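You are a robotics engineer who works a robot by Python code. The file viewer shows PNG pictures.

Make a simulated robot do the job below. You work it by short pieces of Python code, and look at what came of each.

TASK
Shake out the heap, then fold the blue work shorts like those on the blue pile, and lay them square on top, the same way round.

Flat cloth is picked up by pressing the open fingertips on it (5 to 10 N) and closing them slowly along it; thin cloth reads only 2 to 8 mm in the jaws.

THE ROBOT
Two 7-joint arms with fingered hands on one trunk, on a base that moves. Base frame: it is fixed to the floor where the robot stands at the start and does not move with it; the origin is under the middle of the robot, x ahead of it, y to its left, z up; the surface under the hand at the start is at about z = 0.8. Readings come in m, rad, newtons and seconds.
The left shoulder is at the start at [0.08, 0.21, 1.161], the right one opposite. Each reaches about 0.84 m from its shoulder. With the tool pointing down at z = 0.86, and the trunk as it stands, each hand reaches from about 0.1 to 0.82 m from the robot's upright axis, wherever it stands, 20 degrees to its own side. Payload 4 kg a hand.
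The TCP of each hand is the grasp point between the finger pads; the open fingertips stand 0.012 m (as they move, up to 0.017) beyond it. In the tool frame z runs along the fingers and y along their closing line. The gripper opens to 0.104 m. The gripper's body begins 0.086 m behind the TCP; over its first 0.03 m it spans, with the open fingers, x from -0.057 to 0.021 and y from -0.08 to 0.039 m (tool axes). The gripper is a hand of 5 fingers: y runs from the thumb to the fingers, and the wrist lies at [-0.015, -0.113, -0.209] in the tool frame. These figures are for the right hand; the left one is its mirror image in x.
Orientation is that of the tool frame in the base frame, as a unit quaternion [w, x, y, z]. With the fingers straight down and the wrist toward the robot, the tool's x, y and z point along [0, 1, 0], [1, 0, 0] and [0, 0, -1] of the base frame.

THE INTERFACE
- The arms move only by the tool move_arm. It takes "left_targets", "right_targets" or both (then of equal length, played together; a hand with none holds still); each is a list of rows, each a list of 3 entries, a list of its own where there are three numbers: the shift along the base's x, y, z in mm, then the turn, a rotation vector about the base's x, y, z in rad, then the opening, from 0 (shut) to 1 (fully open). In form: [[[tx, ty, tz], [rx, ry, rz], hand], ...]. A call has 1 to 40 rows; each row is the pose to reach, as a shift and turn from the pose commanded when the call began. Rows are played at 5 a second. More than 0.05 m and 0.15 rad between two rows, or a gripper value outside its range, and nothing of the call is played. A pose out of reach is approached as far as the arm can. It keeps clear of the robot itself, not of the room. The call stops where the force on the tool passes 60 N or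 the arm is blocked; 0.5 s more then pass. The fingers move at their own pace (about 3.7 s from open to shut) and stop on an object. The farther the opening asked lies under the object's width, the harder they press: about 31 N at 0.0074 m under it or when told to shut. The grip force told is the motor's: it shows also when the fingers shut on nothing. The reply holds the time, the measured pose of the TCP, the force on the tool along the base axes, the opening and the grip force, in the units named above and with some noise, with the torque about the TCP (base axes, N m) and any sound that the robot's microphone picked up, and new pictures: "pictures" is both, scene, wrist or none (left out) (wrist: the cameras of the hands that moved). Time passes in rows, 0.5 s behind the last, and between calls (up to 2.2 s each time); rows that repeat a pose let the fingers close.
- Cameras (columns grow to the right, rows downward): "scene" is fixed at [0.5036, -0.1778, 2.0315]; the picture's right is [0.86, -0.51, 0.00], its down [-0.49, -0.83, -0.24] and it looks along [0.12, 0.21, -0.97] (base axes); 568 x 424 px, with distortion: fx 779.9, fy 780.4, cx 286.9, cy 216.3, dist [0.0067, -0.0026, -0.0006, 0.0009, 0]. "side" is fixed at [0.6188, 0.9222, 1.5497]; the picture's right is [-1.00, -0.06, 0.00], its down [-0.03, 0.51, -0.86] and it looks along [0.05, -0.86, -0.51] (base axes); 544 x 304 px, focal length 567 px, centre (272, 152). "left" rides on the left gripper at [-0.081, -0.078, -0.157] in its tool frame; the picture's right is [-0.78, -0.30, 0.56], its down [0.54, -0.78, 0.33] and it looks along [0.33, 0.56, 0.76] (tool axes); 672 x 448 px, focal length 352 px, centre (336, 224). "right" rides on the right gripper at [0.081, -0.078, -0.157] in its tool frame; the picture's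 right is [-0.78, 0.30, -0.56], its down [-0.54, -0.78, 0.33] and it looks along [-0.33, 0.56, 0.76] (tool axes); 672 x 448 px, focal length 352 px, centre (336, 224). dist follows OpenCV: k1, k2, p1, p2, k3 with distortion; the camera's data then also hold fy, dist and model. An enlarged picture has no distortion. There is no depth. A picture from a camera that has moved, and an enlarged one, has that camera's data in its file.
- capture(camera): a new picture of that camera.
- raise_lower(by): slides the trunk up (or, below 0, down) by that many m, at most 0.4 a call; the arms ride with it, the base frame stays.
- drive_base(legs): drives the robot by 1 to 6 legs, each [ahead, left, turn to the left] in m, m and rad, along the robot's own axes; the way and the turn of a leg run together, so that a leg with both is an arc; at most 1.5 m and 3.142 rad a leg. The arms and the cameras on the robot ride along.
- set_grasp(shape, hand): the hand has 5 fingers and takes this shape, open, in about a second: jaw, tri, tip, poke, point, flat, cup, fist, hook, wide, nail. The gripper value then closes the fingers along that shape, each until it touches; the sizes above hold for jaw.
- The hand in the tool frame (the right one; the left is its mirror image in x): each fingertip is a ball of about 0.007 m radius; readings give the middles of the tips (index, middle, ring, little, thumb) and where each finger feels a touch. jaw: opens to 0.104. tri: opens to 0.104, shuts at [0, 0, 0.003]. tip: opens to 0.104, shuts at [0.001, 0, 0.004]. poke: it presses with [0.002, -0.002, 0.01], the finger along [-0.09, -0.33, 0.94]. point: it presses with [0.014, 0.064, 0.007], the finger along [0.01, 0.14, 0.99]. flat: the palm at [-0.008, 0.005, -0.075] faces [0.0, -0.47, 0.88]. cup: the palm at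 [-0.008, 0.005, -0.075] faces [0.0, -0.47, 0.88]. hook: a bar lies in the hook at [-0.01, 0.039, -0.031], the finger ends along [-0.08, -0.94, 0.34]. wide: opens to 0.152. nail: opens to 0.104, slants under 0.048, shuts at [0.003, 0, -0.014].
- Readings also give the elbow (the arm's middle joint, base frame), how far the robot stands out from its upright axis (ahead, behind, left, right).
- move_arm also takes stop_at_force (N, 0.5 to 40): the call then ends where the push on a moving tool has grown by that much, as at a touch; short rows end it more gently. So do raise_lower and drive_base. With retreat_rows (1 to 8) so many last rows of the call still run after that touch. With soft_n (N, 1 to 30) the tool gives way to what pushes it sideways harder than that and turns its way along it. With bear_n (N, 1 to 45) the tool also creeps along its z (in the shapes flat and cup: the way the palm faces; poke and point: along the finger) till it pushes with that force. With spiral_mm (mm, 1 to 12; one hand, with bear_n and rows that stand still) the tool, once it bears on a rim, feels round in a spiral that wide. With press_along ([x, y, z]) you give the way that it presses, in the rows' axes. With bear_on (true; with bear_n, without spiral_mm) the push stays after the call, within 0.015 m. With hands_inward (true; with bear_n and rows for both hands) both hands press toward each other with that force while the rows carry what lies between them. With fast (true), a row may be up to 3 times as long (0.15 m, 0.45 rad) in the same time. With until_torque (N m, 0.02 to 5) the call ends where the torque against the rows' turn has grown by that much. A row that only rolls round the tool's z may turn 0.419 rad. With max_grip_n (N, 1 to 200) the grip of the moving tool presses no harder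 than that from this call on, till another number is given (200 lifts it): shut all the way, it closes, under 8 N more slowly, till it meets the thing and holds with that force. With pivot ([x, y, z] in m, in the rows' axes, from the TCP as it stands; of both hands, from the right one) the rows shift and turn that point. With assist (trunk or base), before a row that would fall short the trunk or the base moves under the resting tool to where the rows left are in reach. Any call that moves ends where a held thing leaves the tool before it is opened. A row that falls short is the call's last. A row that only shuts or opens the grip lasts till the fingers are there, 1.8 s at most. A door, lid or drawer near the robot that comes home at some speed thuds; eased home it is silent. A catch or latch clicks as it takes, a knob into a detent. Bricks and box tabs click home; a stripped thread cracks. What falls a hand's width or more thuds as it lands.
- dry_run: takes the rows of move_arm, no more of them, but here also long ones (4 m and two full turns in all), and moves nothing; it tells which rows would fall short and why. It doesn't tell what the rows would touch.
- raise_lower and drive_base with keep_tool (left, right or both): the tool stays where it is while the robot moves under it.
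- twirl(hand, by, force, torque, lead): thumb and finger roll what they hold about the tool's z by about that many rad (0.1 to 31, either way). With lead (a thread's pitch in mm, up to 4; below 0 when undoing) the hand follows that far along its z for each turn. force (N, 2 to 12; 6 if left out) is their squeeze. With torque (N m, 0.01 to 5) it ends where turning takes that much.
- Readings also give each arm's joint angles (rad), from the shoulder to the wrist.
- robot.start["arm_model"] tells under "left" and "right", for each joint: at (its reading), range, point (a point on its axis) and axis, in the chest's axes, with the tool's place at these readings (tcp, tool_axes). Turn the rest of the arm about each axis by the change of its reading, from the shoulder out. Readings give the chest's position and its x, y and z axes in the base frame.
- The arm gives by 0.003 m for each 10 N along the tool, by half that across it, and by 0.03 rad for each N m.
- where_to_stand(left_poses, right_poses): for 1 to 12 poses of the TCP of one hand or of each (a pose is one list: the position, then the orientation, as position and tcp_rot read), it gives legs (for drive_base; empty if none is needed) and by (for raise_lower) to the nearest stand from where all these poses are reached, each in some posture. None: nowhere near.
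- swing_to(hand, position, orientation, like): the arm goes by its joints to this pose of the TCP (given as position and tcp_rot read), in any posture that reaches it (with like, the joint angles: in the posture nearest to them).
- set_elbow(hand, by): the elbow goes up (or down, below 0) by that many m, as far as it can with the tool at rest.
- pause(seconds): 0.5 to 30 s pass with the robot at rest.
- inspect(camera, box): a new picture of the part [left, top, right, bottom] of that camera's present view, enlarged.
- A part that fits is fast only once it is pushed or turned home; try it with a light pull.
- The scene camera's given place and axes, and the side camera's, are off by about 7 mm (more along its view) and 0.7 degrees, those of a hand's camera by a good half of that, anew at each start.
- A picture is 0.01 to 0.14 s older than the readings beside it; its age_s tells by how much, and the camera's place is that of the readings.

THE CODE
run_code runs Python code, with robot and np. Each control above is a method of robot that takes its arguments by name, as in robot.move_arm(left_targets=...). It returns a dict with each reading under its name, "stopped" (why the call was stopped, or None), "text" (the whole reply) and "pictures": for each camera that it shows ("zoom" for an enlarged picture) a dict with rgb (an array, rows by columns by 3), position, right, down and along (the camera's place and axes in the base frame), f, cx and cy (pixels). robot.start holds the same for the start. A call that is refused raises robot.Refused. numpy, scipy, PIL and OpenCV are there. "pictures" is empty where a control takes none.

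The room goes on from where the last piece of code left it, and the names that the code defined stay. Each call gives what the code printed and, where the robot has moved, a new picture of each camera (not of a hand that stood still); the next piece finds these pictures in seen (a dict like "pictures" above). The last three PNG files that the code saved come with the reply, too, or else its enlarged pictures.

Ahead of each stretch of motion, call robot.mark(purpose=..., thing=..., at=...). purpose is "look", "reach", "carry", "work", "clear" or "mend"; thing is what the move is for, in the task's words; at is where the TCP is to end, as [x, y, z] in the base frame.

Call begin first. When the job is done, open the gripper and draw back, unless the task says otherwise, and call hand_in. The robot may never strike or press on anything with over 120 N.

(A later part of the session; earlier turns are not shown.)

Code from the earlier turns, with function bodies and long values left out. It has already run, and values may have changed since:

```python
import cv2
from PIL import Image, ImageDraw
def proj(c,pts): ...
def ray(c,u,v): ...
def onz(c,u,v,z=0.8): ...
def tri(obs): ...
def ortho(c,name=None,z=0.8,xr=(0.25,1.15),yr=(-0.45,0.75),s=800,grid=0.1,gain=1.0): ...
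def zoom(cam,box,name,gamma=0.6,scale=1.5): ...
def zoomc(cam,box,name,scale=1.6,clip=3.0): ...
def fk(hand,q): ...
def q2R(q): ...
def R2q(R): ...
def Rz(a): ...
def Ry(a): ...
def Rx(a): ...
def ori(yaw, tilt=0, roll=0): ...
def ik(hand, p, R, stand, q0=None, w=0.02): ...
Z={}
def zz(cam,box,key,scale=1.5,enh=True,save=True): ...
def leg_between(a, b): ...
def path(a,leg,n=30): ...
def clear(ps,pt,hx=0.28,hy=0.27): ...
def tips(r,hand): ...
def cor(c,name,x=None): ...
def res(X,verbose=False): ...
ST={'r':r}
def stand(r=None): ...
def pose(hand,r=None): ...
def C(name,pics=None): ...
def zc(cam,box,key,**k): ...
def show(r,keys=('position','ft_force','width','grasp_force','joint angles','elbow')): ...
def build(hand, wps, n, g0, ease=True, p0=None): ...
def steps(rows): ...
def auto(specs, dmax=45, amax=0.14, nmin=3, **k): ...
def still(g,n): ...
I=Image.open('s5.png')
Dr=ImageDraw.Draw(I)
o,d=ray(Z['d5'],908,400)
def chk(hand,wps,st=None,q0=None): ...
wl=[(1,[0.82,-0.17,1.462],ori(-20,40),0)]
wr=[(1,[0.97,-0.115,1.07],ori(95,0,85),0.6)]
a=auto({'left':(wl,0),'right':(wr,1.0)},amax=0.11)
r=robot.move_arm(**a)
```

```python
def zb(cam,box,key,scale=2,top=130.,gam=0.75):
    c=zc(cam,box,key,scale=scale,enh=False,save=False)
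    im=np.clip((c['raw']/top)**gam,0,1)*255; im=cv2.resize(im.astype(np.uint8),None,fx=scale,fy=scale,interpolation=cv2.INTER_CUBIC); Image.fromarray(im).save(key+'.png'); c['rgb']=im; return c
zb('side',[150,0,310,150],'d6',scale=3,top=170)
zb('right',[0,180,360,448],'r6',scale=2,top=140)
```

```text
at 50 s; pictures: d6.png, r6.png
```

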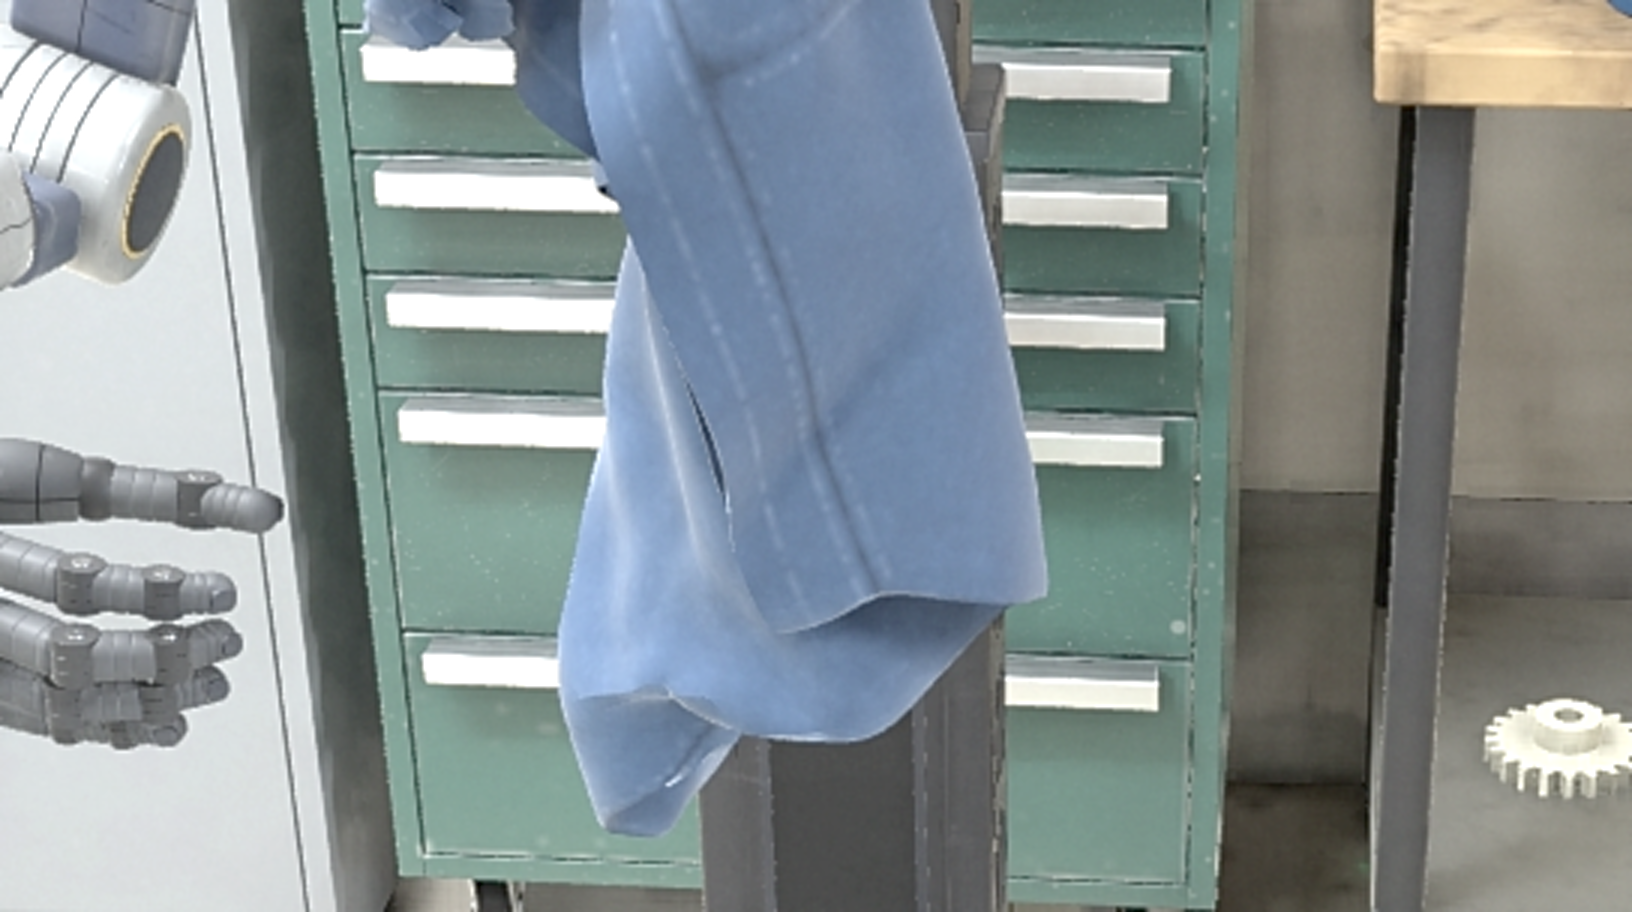

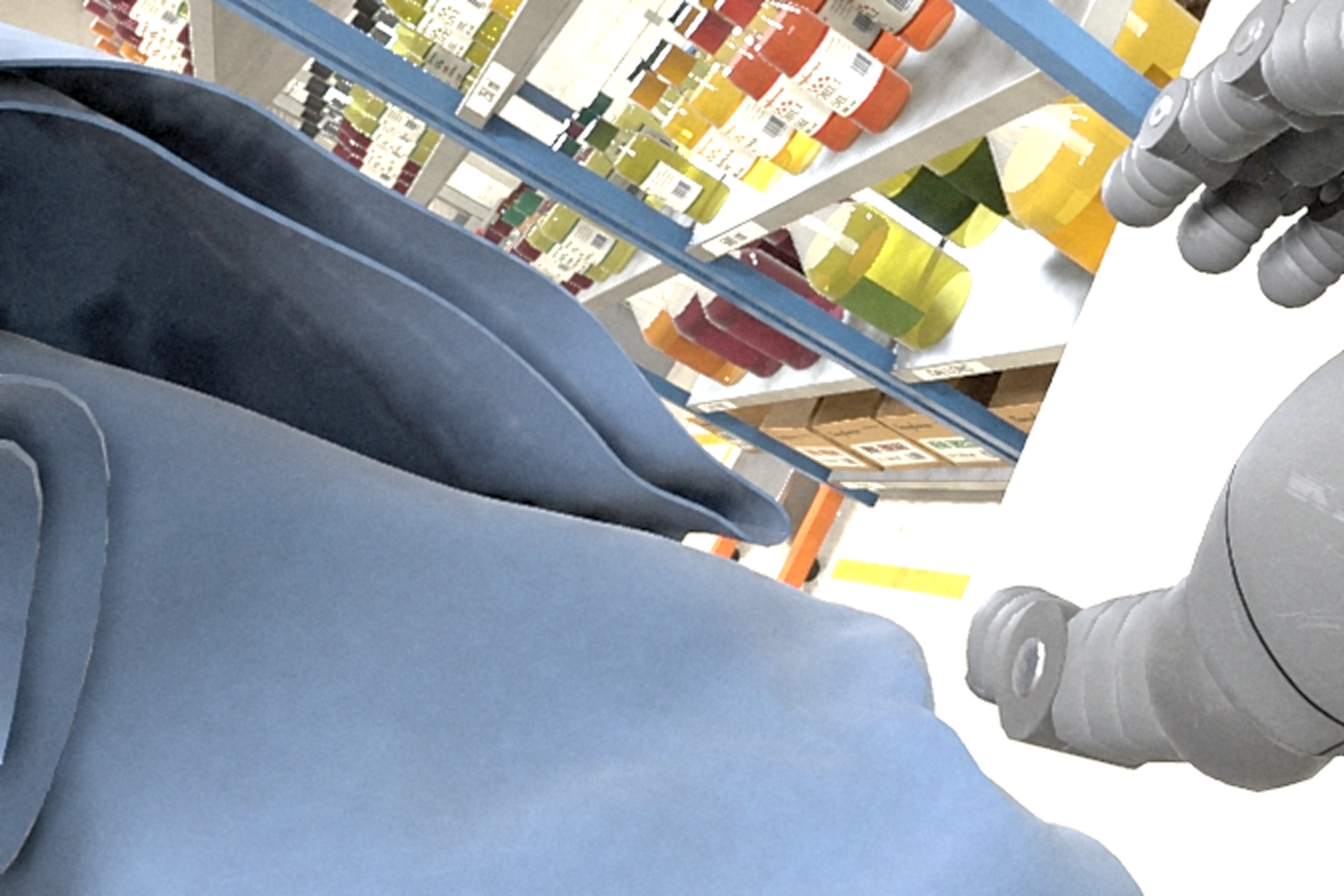

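```python
d6,r6=Z['d6'],Z['r6']
B,eb=tri([(d6,780,632),(r6,787,535)]); print('B',B,eb)
def curve_match(c1,pts1,c2,poly2):
    # for each point of view 1 find the best point on a polyline of view 2
    poly2=np.array(poly2,float); dense=np.concatenate([np.linspace(poly2[i],poly2[i+1],30) for i in range(len(poly2)-1)])
    out=[]
    for u,v in pts1:
        best=min((tri([(c1,u,v),(c2,a,b)]) for a,b in dense),key=lambda t:t[1][0]); out.append(best[0]); print((u,v),best[0],round(best[1][0],4))
    return np.array(out)
outer=[(787,530),(770,495),(700,440),(640,370),(590,310),(500,250),(380,185),(280,120),(200,82),(100,62),(0,62)]
inner=[(770,543),(720,515),(630,472),(570,400),(500,340),(420,285),(300,228),(200,175),(100,118),(0,103)]
print('outer edge');curve_match(d6,[(755,600),(735,550),(722,480),(690,380),(655,300),(620,210)],r6,outer)
print('inner edge');curve_match(d6,[(735,550),(720,490),(695,400)],r6,inner)
print('leg bump',tri([(d6,665,693),(r6,925,680)]),tri([(d6,640,698),(r6,930,710)]))
# leg silhouette as seen from right camera, on planes x=const
for uv in [(680,540),(780,580),(850,612),(915,635),(470,490),(300,435)]:
    o,d=ray(r6,*uv); print(uv,[ (o+d*(x-o[0])/d[0]) for x in (0.83,0.80,0.77)])
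```

```text
B [ 0.788 -0.133  1.043] [0.00011000595866102474, 0.00011000595866113226]
outer edge
(755, 600) [ 0.795 -0.126  1.058] 0.0001
(735, 550) [ 0.8   -0.124  1.077] 0.0001
(722, 480) [ 0.801 -0.115  1.106] 0.0
(690, 380) [ 0.809 -0.109  1.143] 0.0001
(655, 300) [ 0.819 -0.111  1.169] 0.0
(620, 210) [ 0.828 -0.111  1.198] 0.0001
inner edge
(735, 550) [ 0.802 -0.138  1.071] 0.0002
(720, 490) [ 0.807 -0.139  1.092] 0.0
(695, 400) [ 0.811 -0.129  1.128] 0.0001
leg bump (array([ 0.832, -0.155,  1.008]), [0.00026102847445917324, 0.0002610284744590944]) (array([ 0.841, -0.16 ,  1.006]), [0.0027336641868775644, 0.0027336641868776616])
(680, 540) [array([ 0.83 , -0.15 ,  1.082]), array([ 0.8  , -0.148,  1.073]), array([ 0.77 , -0.145,  1.065])]
(780, 580) [array([ 0.83 , -0.149,  1.055]), array([ 0.8  , -0.146,  1.044]), array([ 0.77 , -0.143,  1.032])]
(850, 612) [array([ 0.83 , -0.148,  1.035]), array([ 0.8  , -0.145,  1.021]), array([ 0.77 , -0.142,  1.007])]
(915, 635) [array([ 0.83 , -0.146,  1.015]), array([ 0.8  , -0.143,  1.   ]), array([ 0.77 , -0.14 ,  0.984])]
(470, 490) [array([ 0.83 , -0.16 ,  1.128]), array([ 0.8  , -0.158,  1.124]), array([ 0.77 , -0.156,  1.12 ])]
(300, 435) [array([ 0.83 , -0.164,  1.162]), array([ 0.8  , -0.162,  1.161]), array([ 0.77 , -0.161,  1.16 ])]
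at 50 s; pictures: none, as the robot has not moved
```

```python
Rb=ori(114,0,95); print(Rb)
th_end=np.array([0.776,-0.157,1.068]); off=Rb@np.array([0,-0.031,0.005])
pB=th_end-off; print(pB)
p1=np.array([0.818,-0.143,1.066])-off
wr=[(0.6,p1+np.array([0.06,0.018,0]),ori(108,0,92),0.47),(1,p1,Rb,0.45)]
chk('right',wr+[(1,pB,Rb,0)])
r=robot.move_arm(**auto({'right':(wr,0.6)},dmax=22)); show(r); print(tips(r,'right'))
zb('right',[140,150,420,420],'r7',scale=1.6,top=150)
zb('side',[130,10,290,150],'d7',scale=2,top=170)
```

```text
[[ 0.08  -0.407 -0.91 ]
 [ 0.035  0.914 -0.405]
 [ 0.996  0.     0.087]]
[ 0.768 -0.127  1.068]
right [ 0.87  -0.095  1.066] q [ 0.525  0.574 -0.833  0.877  2.148 -1.155 -0.272] err 0.000 0.000 elbow [ 1.143 -0.43   1.102] wrist [ 1.103 -0.138  1.043]
right [ 0.81  -0.113  1.066] q [ 0.356  0.588 -0.82   0.811  2.23  -1.152 -0.31 ] err 0.000 0.000 elbow [ 1.122 -0.414  1.104] wrist [ 1.045 -0.132  1.032]
right [ 0.768 -0.127  1.068] q [ 0.291  0.547 -0.829  0.881  2.231 -1.046 -0.308] err 0.000 0.000 elbow [ 1.11  -0.42   1.098] wrist [ 1.003 -0.146  1.034]
t 52.6 stopped None chest [0.8451, -0.6321, 1.3605]
left position=[0.8194, -0.1701, 1.4635] ft_force=[0.7, 2.0, -2.7] width=0.0078 grasp_force=31.6 joint angles=[0.258, 1.513, -0.449, 0.981, 2.135, -1.777, -0.796] elbow=[0.549, -0.271, 1.325]
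right position=[0.8091, -0.1123, 1.0655] ft_force=[2.1, -2.1, -1.7] width=0.0466 grasp_force=0.2 joint angles=[0.365, 0.586, -0.834, 0.829, 2.234, -1.145, -0.311] elbow=[1.124, -0.417, 1.103]
  | right joints allow a turn about the tool's z of: [1.92, -0.524]
[[ 0.794 -0.085  1.072]
 [ 0.792 -0.086  1.055]
 [ 0.794 -0.084  1.038]
 [ 0.803 -0.077  1.021]
 [ 0.82  -0.142  1.065]]
at 53 s; pictures: scene, right, side, r7.png, d7.png
```

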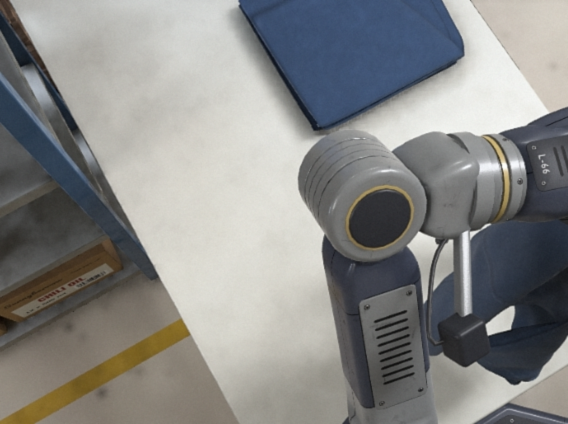

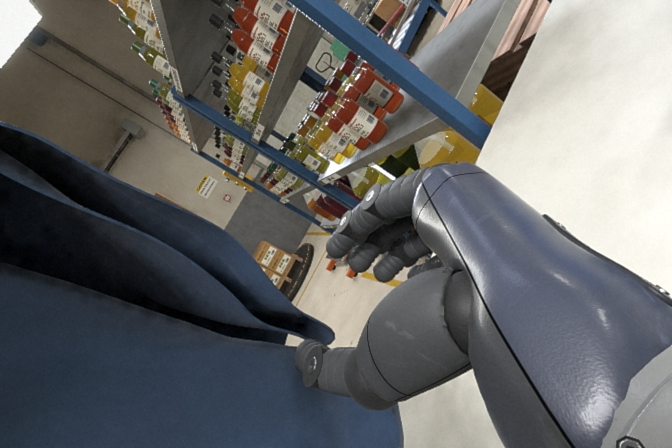

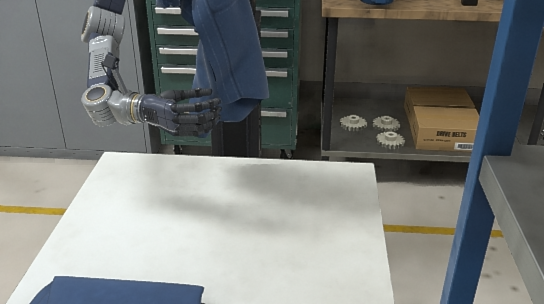

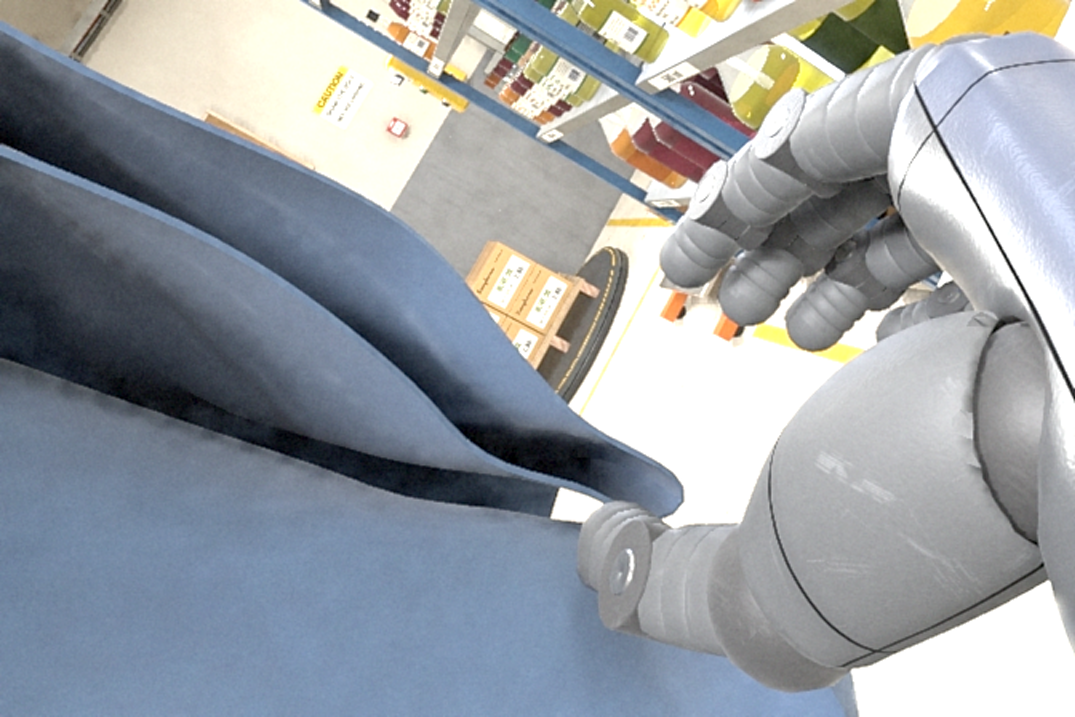

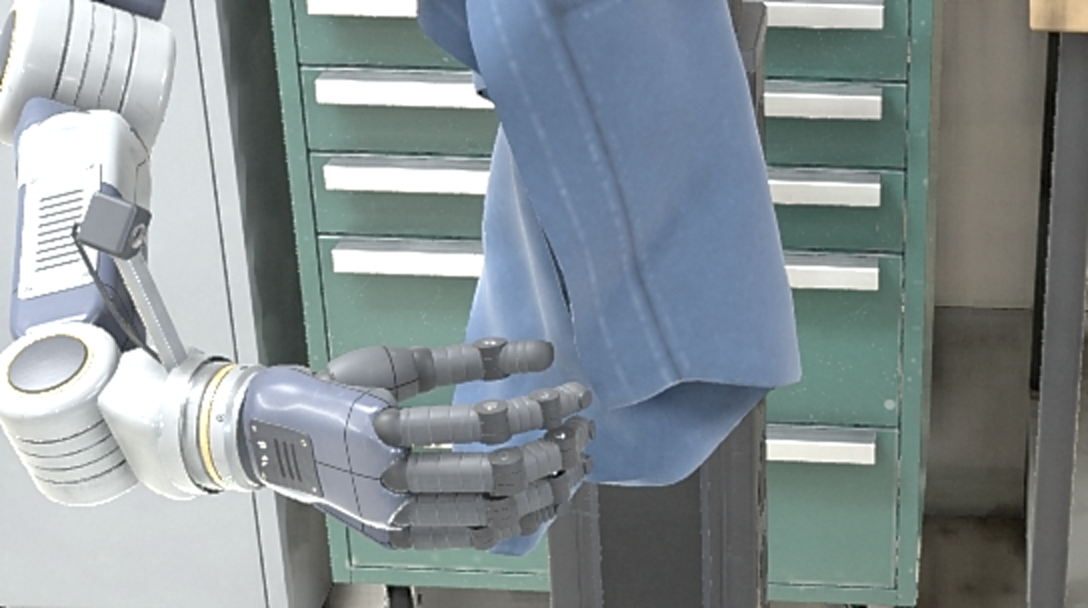

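```python
pB=np.array([0.767,-0.128,1.067])
a=auto({'right':([(0.45,[0.791,-0.121,1.066],Rb,0.45),(1,pB,Rb,0.45)],0.45)},dmax=12)
rows=a['right_targets']; last=rows[-1]
rows+=[[last[0],last[1],0.0]]*2
r=robot.move_arm(right_targets=rows); show(r); print(tips(r,'right'))
zb('right',[140,150,420,420],'r7',scale=1.6,top=150)
zb('side',[130,10,290,150],'d7',scale=2,top=170)
```

```text
t 56.6 stopped None chest [0.8449, -0.6322, 1.3601]
left position=[0.8192, -0.1701, 1.4635] ft_force=[0.7, 2.0, -2.8] width=0.0078 grasp_force=30.8 joint angles=[0.258, 1.513, -0.449, 0.981, 2.135, -1.778, -0.796] elbow=[0.55, -0.271, 1.325]
right position=[0.7672, -0.1284, 1.0666] ft_force=[2.6, -0.1, -1.6] width=0.0 grasp_force=31.0 joint angles=[0.316, 0.545, -0.869, 0.906, 2.248, -1.031, -0.312] elbow=[1.114, -0.424, 1.097]
  | left_mean force: [0.52, 1.94, -2.74]
  | right_mean force: [2.64, -0.26, -1.71]
  | right joints allow a turn about the tool's z of: [1.92, -0.698]
[[ 0.762 -0.126  1.074]
 [ 0.761 -0.126  1.06 ]
 [ 0.764 -0.13   1.04 ]
 [ 0.774 -0.124  1.023]
 [ 0.768 -0.137  1.068]]
at 57 s; pictures: scene, right, side, r7.png, d7.png
```

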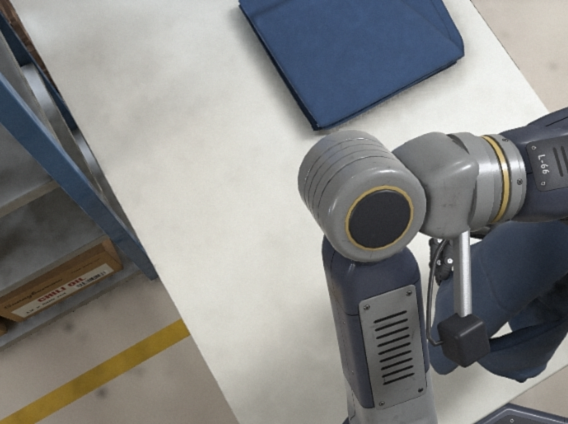

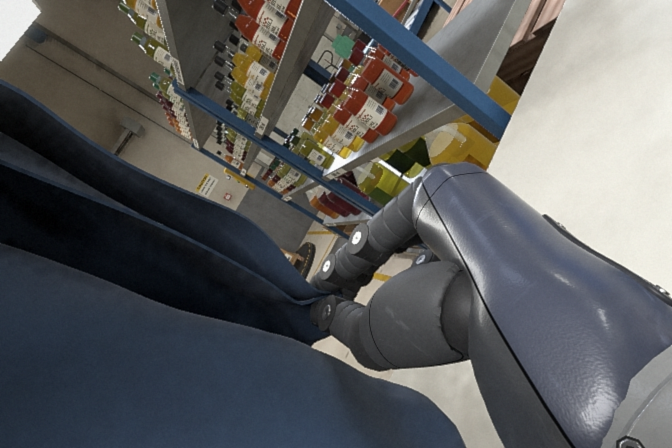

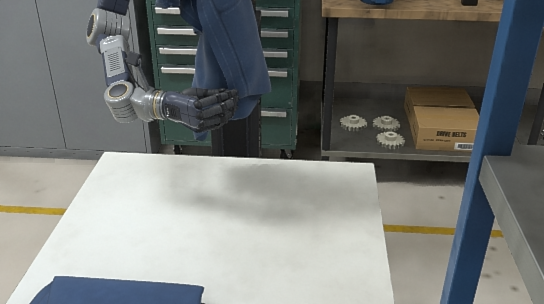

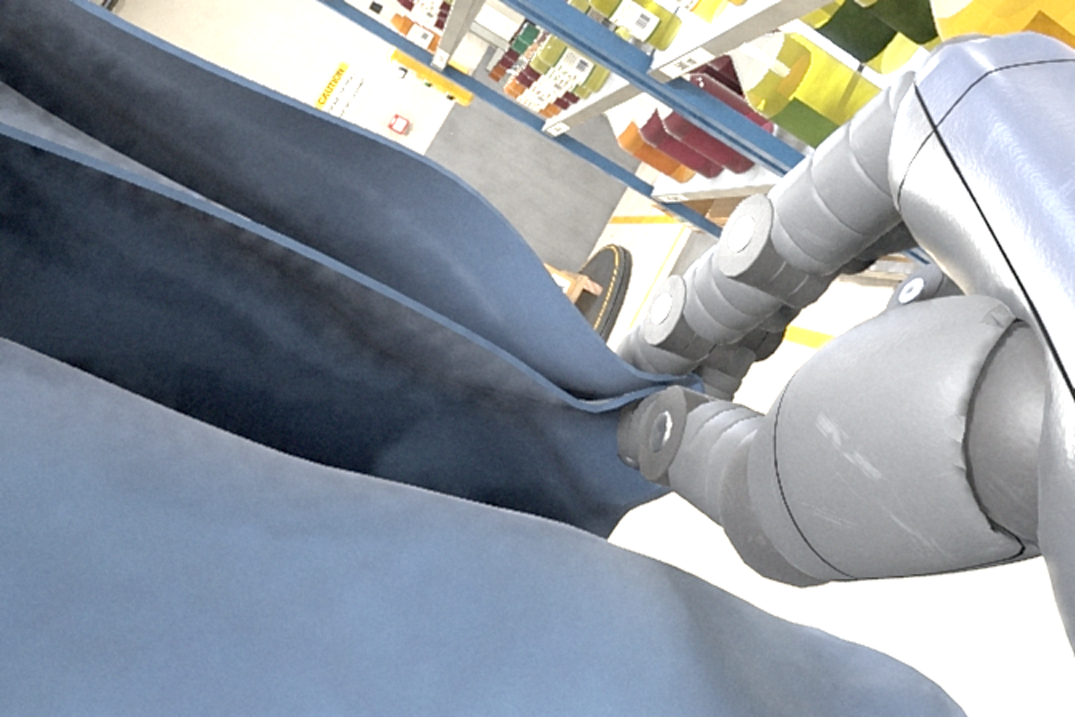

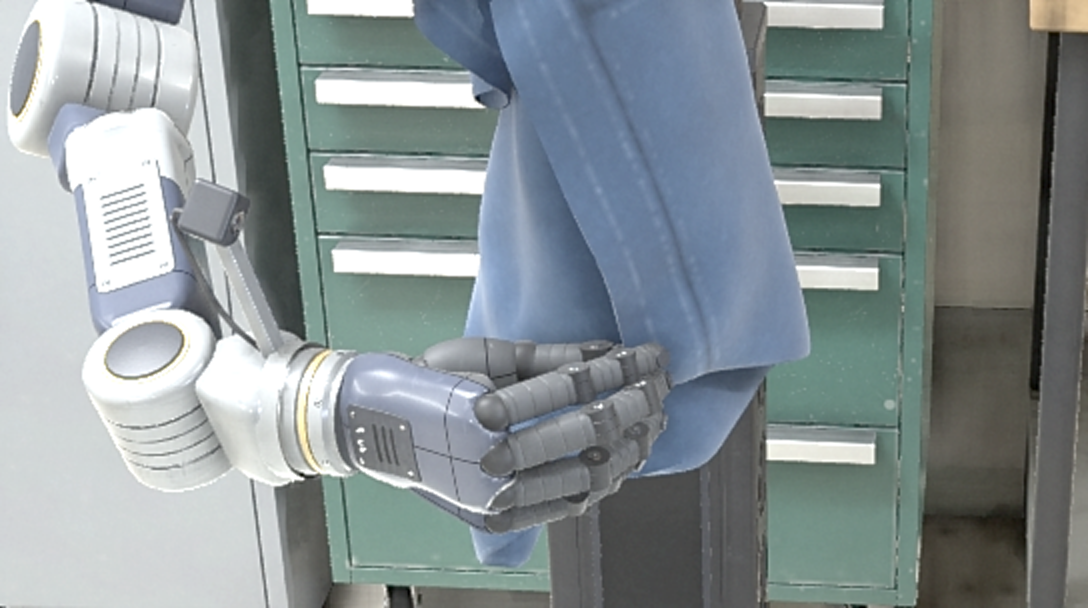

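```python
wr=[(0.3,[0.88,-0.12,1.14],ori(108,5,62),0),(0.65,[0.94,-0.12,1.31],ori(100,18,15),0),(1,[0.90,-0.12,1.48],ori(95,30,-20),0)]
wl=[(0.3,[0.745,-0.17,1.43],ori(0,38,-5),0),(0.65,[0.66,-0.16,1.31],ori(28,30,-18),0),(1,[0.67,-0.14,1.19],ori(55,18,-35),0)]
chk('right',wr);chk('left',wl)
a=auto({'left':(wl,0),'right':(wr,0)},amax=0.12,dmax=35)
pl=np.array([x[0] for x in a['left_targets']])/1000+pose('left')[0]; pr=np.array([x[0] for x in a['right_targets']])/1000+pose('right')[0]
print(np.linalg.norm(pl-pr,axis=1)); print(robot.dry_run(**a)['text'])
```

```text
right [ 0.88 -0.12  1.14] q [ 0.781  0.587 -0.953  1.577  1.408 -1.065  0.31 ] err 0.000 0.000 elbow [ 1.175 -0.454  1.105] wrist [ 1.094 -0.188  1.22 ]
right [ 0.94 -0.12  1.31] q [ 0.65   1.259 -0.864  1.983  0.852 -1.555  0.892] err 0.000 0.000 elbow [ 1.235 -0.339  1.257] wrist [ 1.026 -0.28   1.464]
right [ 0.9  -0.12  1.48] q [ 0.302  1.947 -0.951  1.675  0.787 -1.858  0.736] err 0.000 0.000 elbow [ 1.152 -0.289  1.461] wrist [ 0.889 -0.325  1.602]
left [ 0.745 -0.17   1.43 ] q [ 0.529  1.346 -0.436  1.299  2.016 -1.674 -0.557] err 0.000 0.000 elbow [ 0.48  -0.312  1.276] wrist [ 0.527 -0.147  1.523]
left [ 0.66 -0.16  1.31] q [ 0.83   1.024 -0.515  1.573  1.741 -1.634 -0.337] err 0.000 0.000 elbow [ 0.444 -0.397  1.19 ] wrist [ 0.456 -0.209  1.424]
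left [ 0.67 -0.14  1.19] q [ 0.889  0.707 -0.651  1.681  1.378 -1.493 -0.055] err 0.000 0.000 elbow [ 0.484 -0.45   1.122] wrist [ 0.484 -0.22   1.316]
[0.398 0.392 0.386 0.378 0.37  0.361 0.351 0.341 0.331 0.322 0.31  0.299 0.289 0.282 0.28  0.28  0.282 0.283 0.284 0.288 0.295 0.303 0.312 0.322 0.333 0.343
 0.353 0.362 0.371]
every row is in reach
left fingertips at the last pose, as now bent (base frame): [[0.68, -0.129, 1.191], [0.67, -0.126, 1.184], [0.655, -0.122, 1.176], [0.638, -0.112, 1.177], [0.672, -0.141, 1.192]]
right fingertips at the last pose, as now bent (base frame): [[0.894, -0.115, 1.476], [0.907, -0.114, 1.481], [0.926, -0.117, 1.489], [0.937, -0.121, 1.506], [0.902, -0.125, 1.474]]
at 59 s; pictures: scene, side
```

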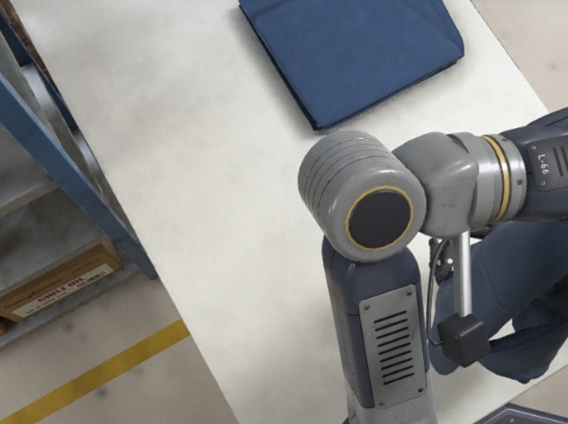

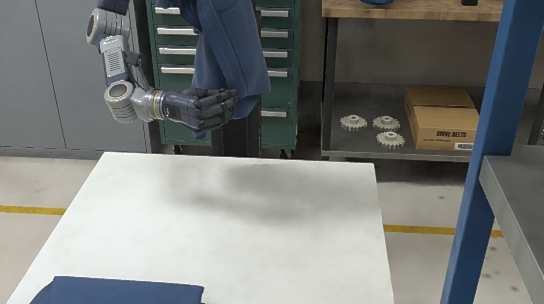

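```python
robot.mark(purpose='work',thing='hang the blue work shorts from their waist corner',at=[0.90,-0.12,1.48])
r=robot.move_arm(**a); show(r)
```

```text
t 65.7 stopped None chest [0.8441, -0.6331, 1.3609]
left position=[0.6695, -0.1411, 1.1901] ft_force=[0.9, 1.4, 1.6] width=0.0074 grasp_force=30.9 joint angles=[0.951, 0.742, -0.738, 1.691, 1.422, -1.45, -0.042] elbow=[0.471, -0.458, 1.13]
right position=[0.8989, -0.1199, 1.4802] ft_force=[-4.3, 0.6, -6.5] width=0.0 grasp_force=31.0 joint angles=[0.293, 1.951, -0.946, 1.677, 0.78, -1.873, 0.738] elbow=[1.151, -0.29, 1.462]
  | left joints allow a turn about the tool's z of: [2.094, -3.491]
  | right joints allow a turn about the tool's z of: [0.175, -1.222]
at 66 s; pictures: scene, right, left, side
```

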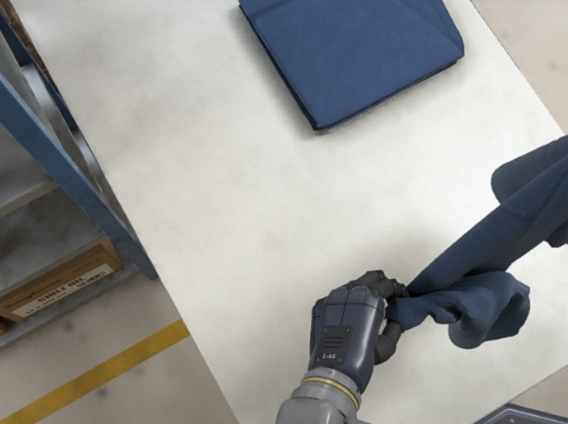

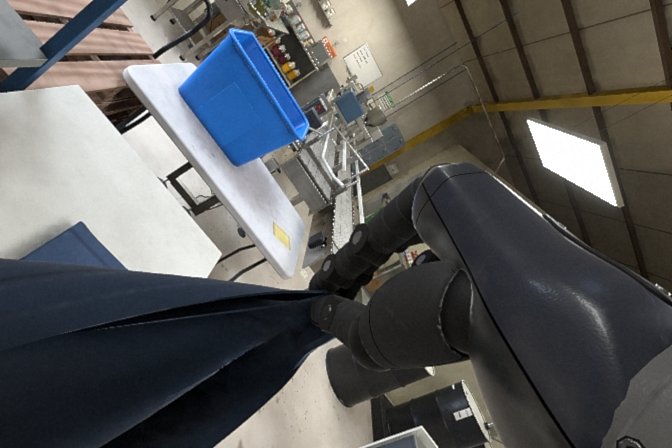

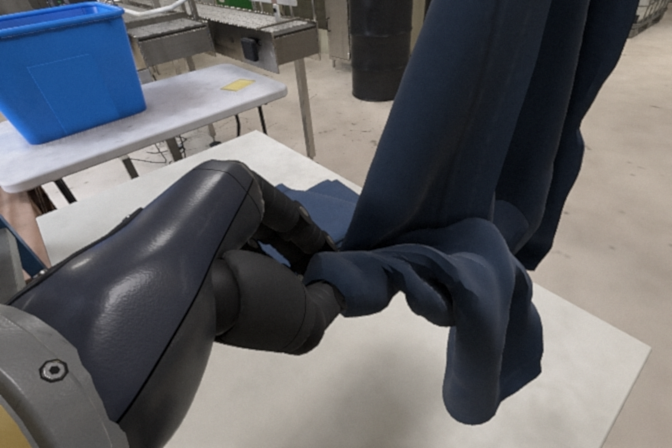

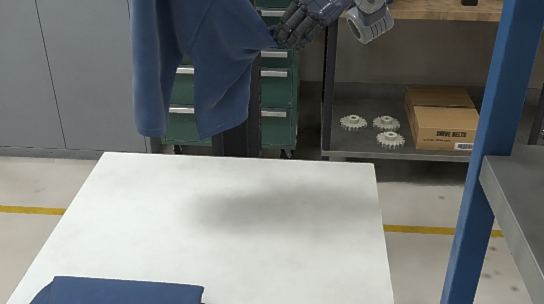

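```python
zb('left',[260,60,600,330],'l8',scale=2,top=110)
zb('side',[120,0,330,150],'d8',scale=2.6,top=160)
zb('scene',[360,170,568,360],'s8',scale=2,top=170)
```

```text
at 69 s; pictures: l8.png, d8.png, s8.png
```

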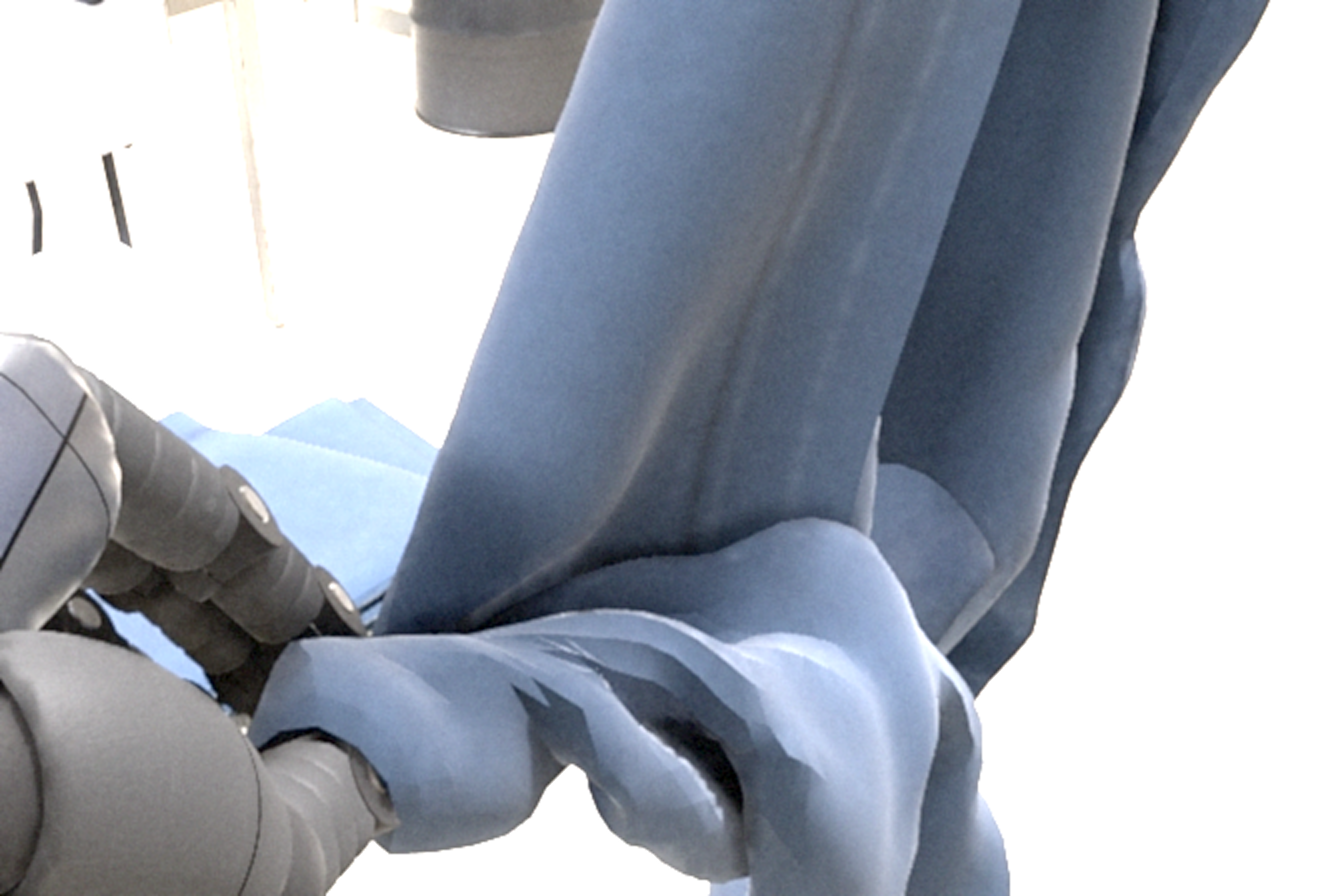

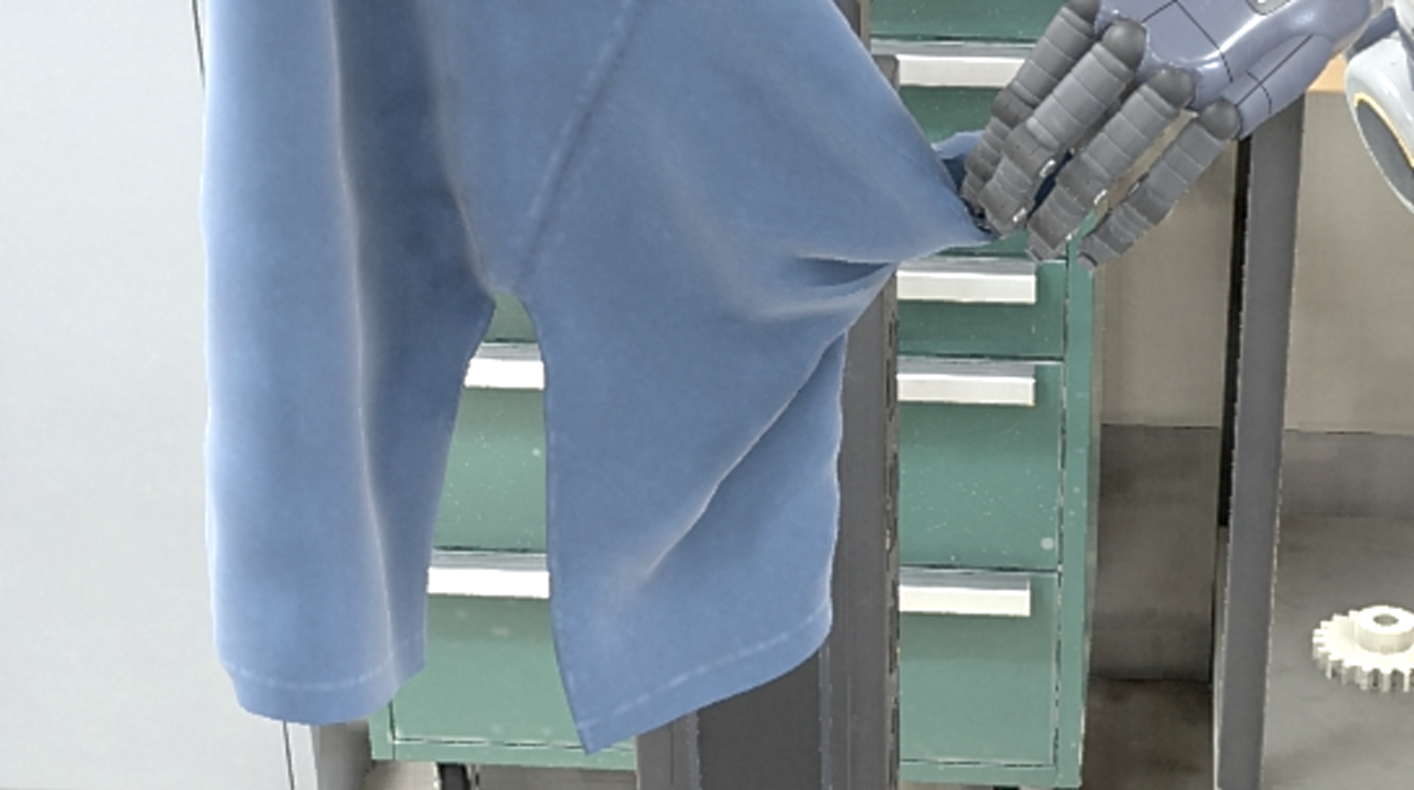

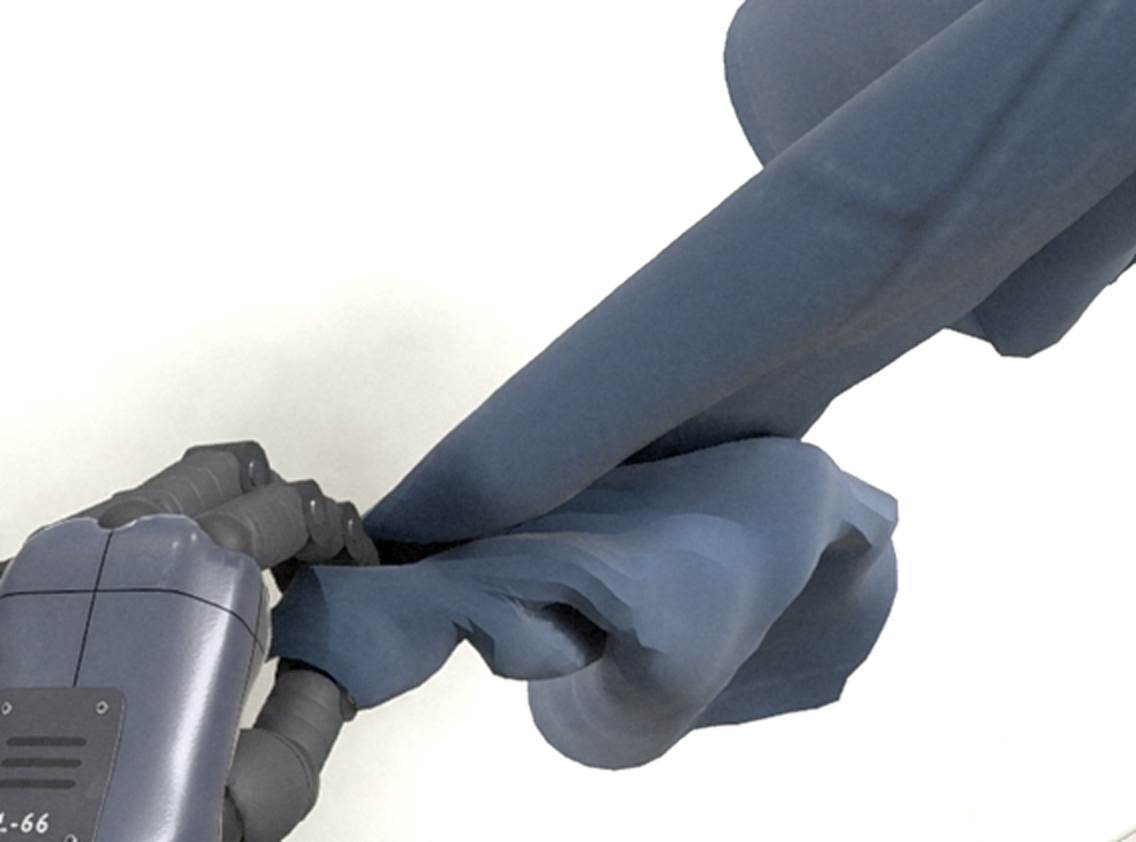

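```python
robot.mark(purpose='reach',thing='second waist corner of the blue work shorts',at=[0.85,-0.16,1.13])
p,R=pose('left')
rows=[[[0,0,0],[0,0,0],0.35]]
wl=[(0.35,p+[-0.02,-0.005,0.005],ori(60,14,-45),0.5),(1,[0.665,-0.17,1.15],ori(85,0,-85),0.55)]
rows+=auto({'left':(wl,0.35)},amax=0.13)['left_targets']
r=robot.move_arm(left_targets=rows); show(r)
```

```text
t 73.1 stopped None chest [0.8449, -0.6335, 1.3609]
left position=[0.6659, -0.1694, 1.1497] ft_force=[-1.1, 4.7, -1.2] width=0.0559 grasp_force=0.0 joint angles=[1.061, 0.304, -0.618, 1.541, 1.655, -1.456, 0.176] elbow=[0.564, -0.531, 1.07]
right position=[0.9001, -0.1198, 1.4802] ft_force=[-2.8, 0.9, -5.0] width=0.0 grasp_force=31.0 joint angles=[0.295, 1.951, -0.946, 1.677, 0.782, -1.869, 0.737] elbow=[1.152, -0.29, 1.461]
  | left joints allow a turn about the tool's z of: [1.571, -2.618]
at 73 s; pictures: scene, left, side
```

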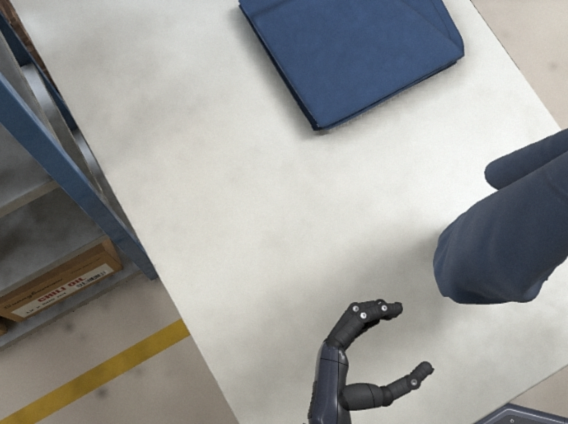

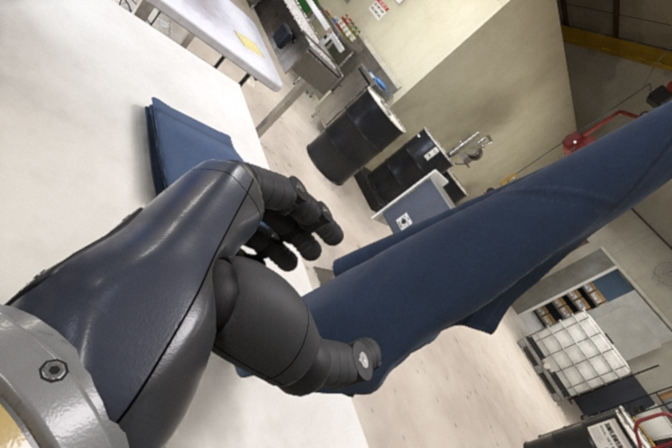

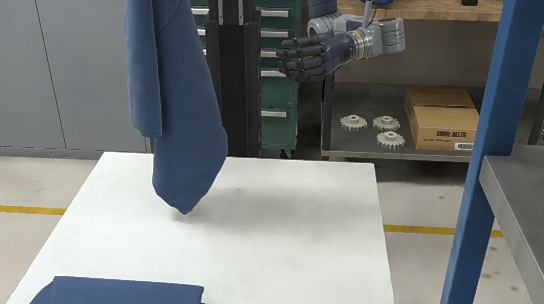

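```python
zb('left',[360,110,672,400],'l9',scale=2,top=120)
zb('scene',[420,130,568,320],'s9',scale=2,top=140)
c=robot.capture(camera='right')['pictures']['right']; im=(np.clip((c['rgb']/120.)**0.7,0,1)*255).astype(np.uint8); Image.fromarray(cv2.resize(im,None,fx=1.6,fy=1.6)).save('r.png')
```

```text
at 76 s; pictures: l9.png, s9.png, r.png
```

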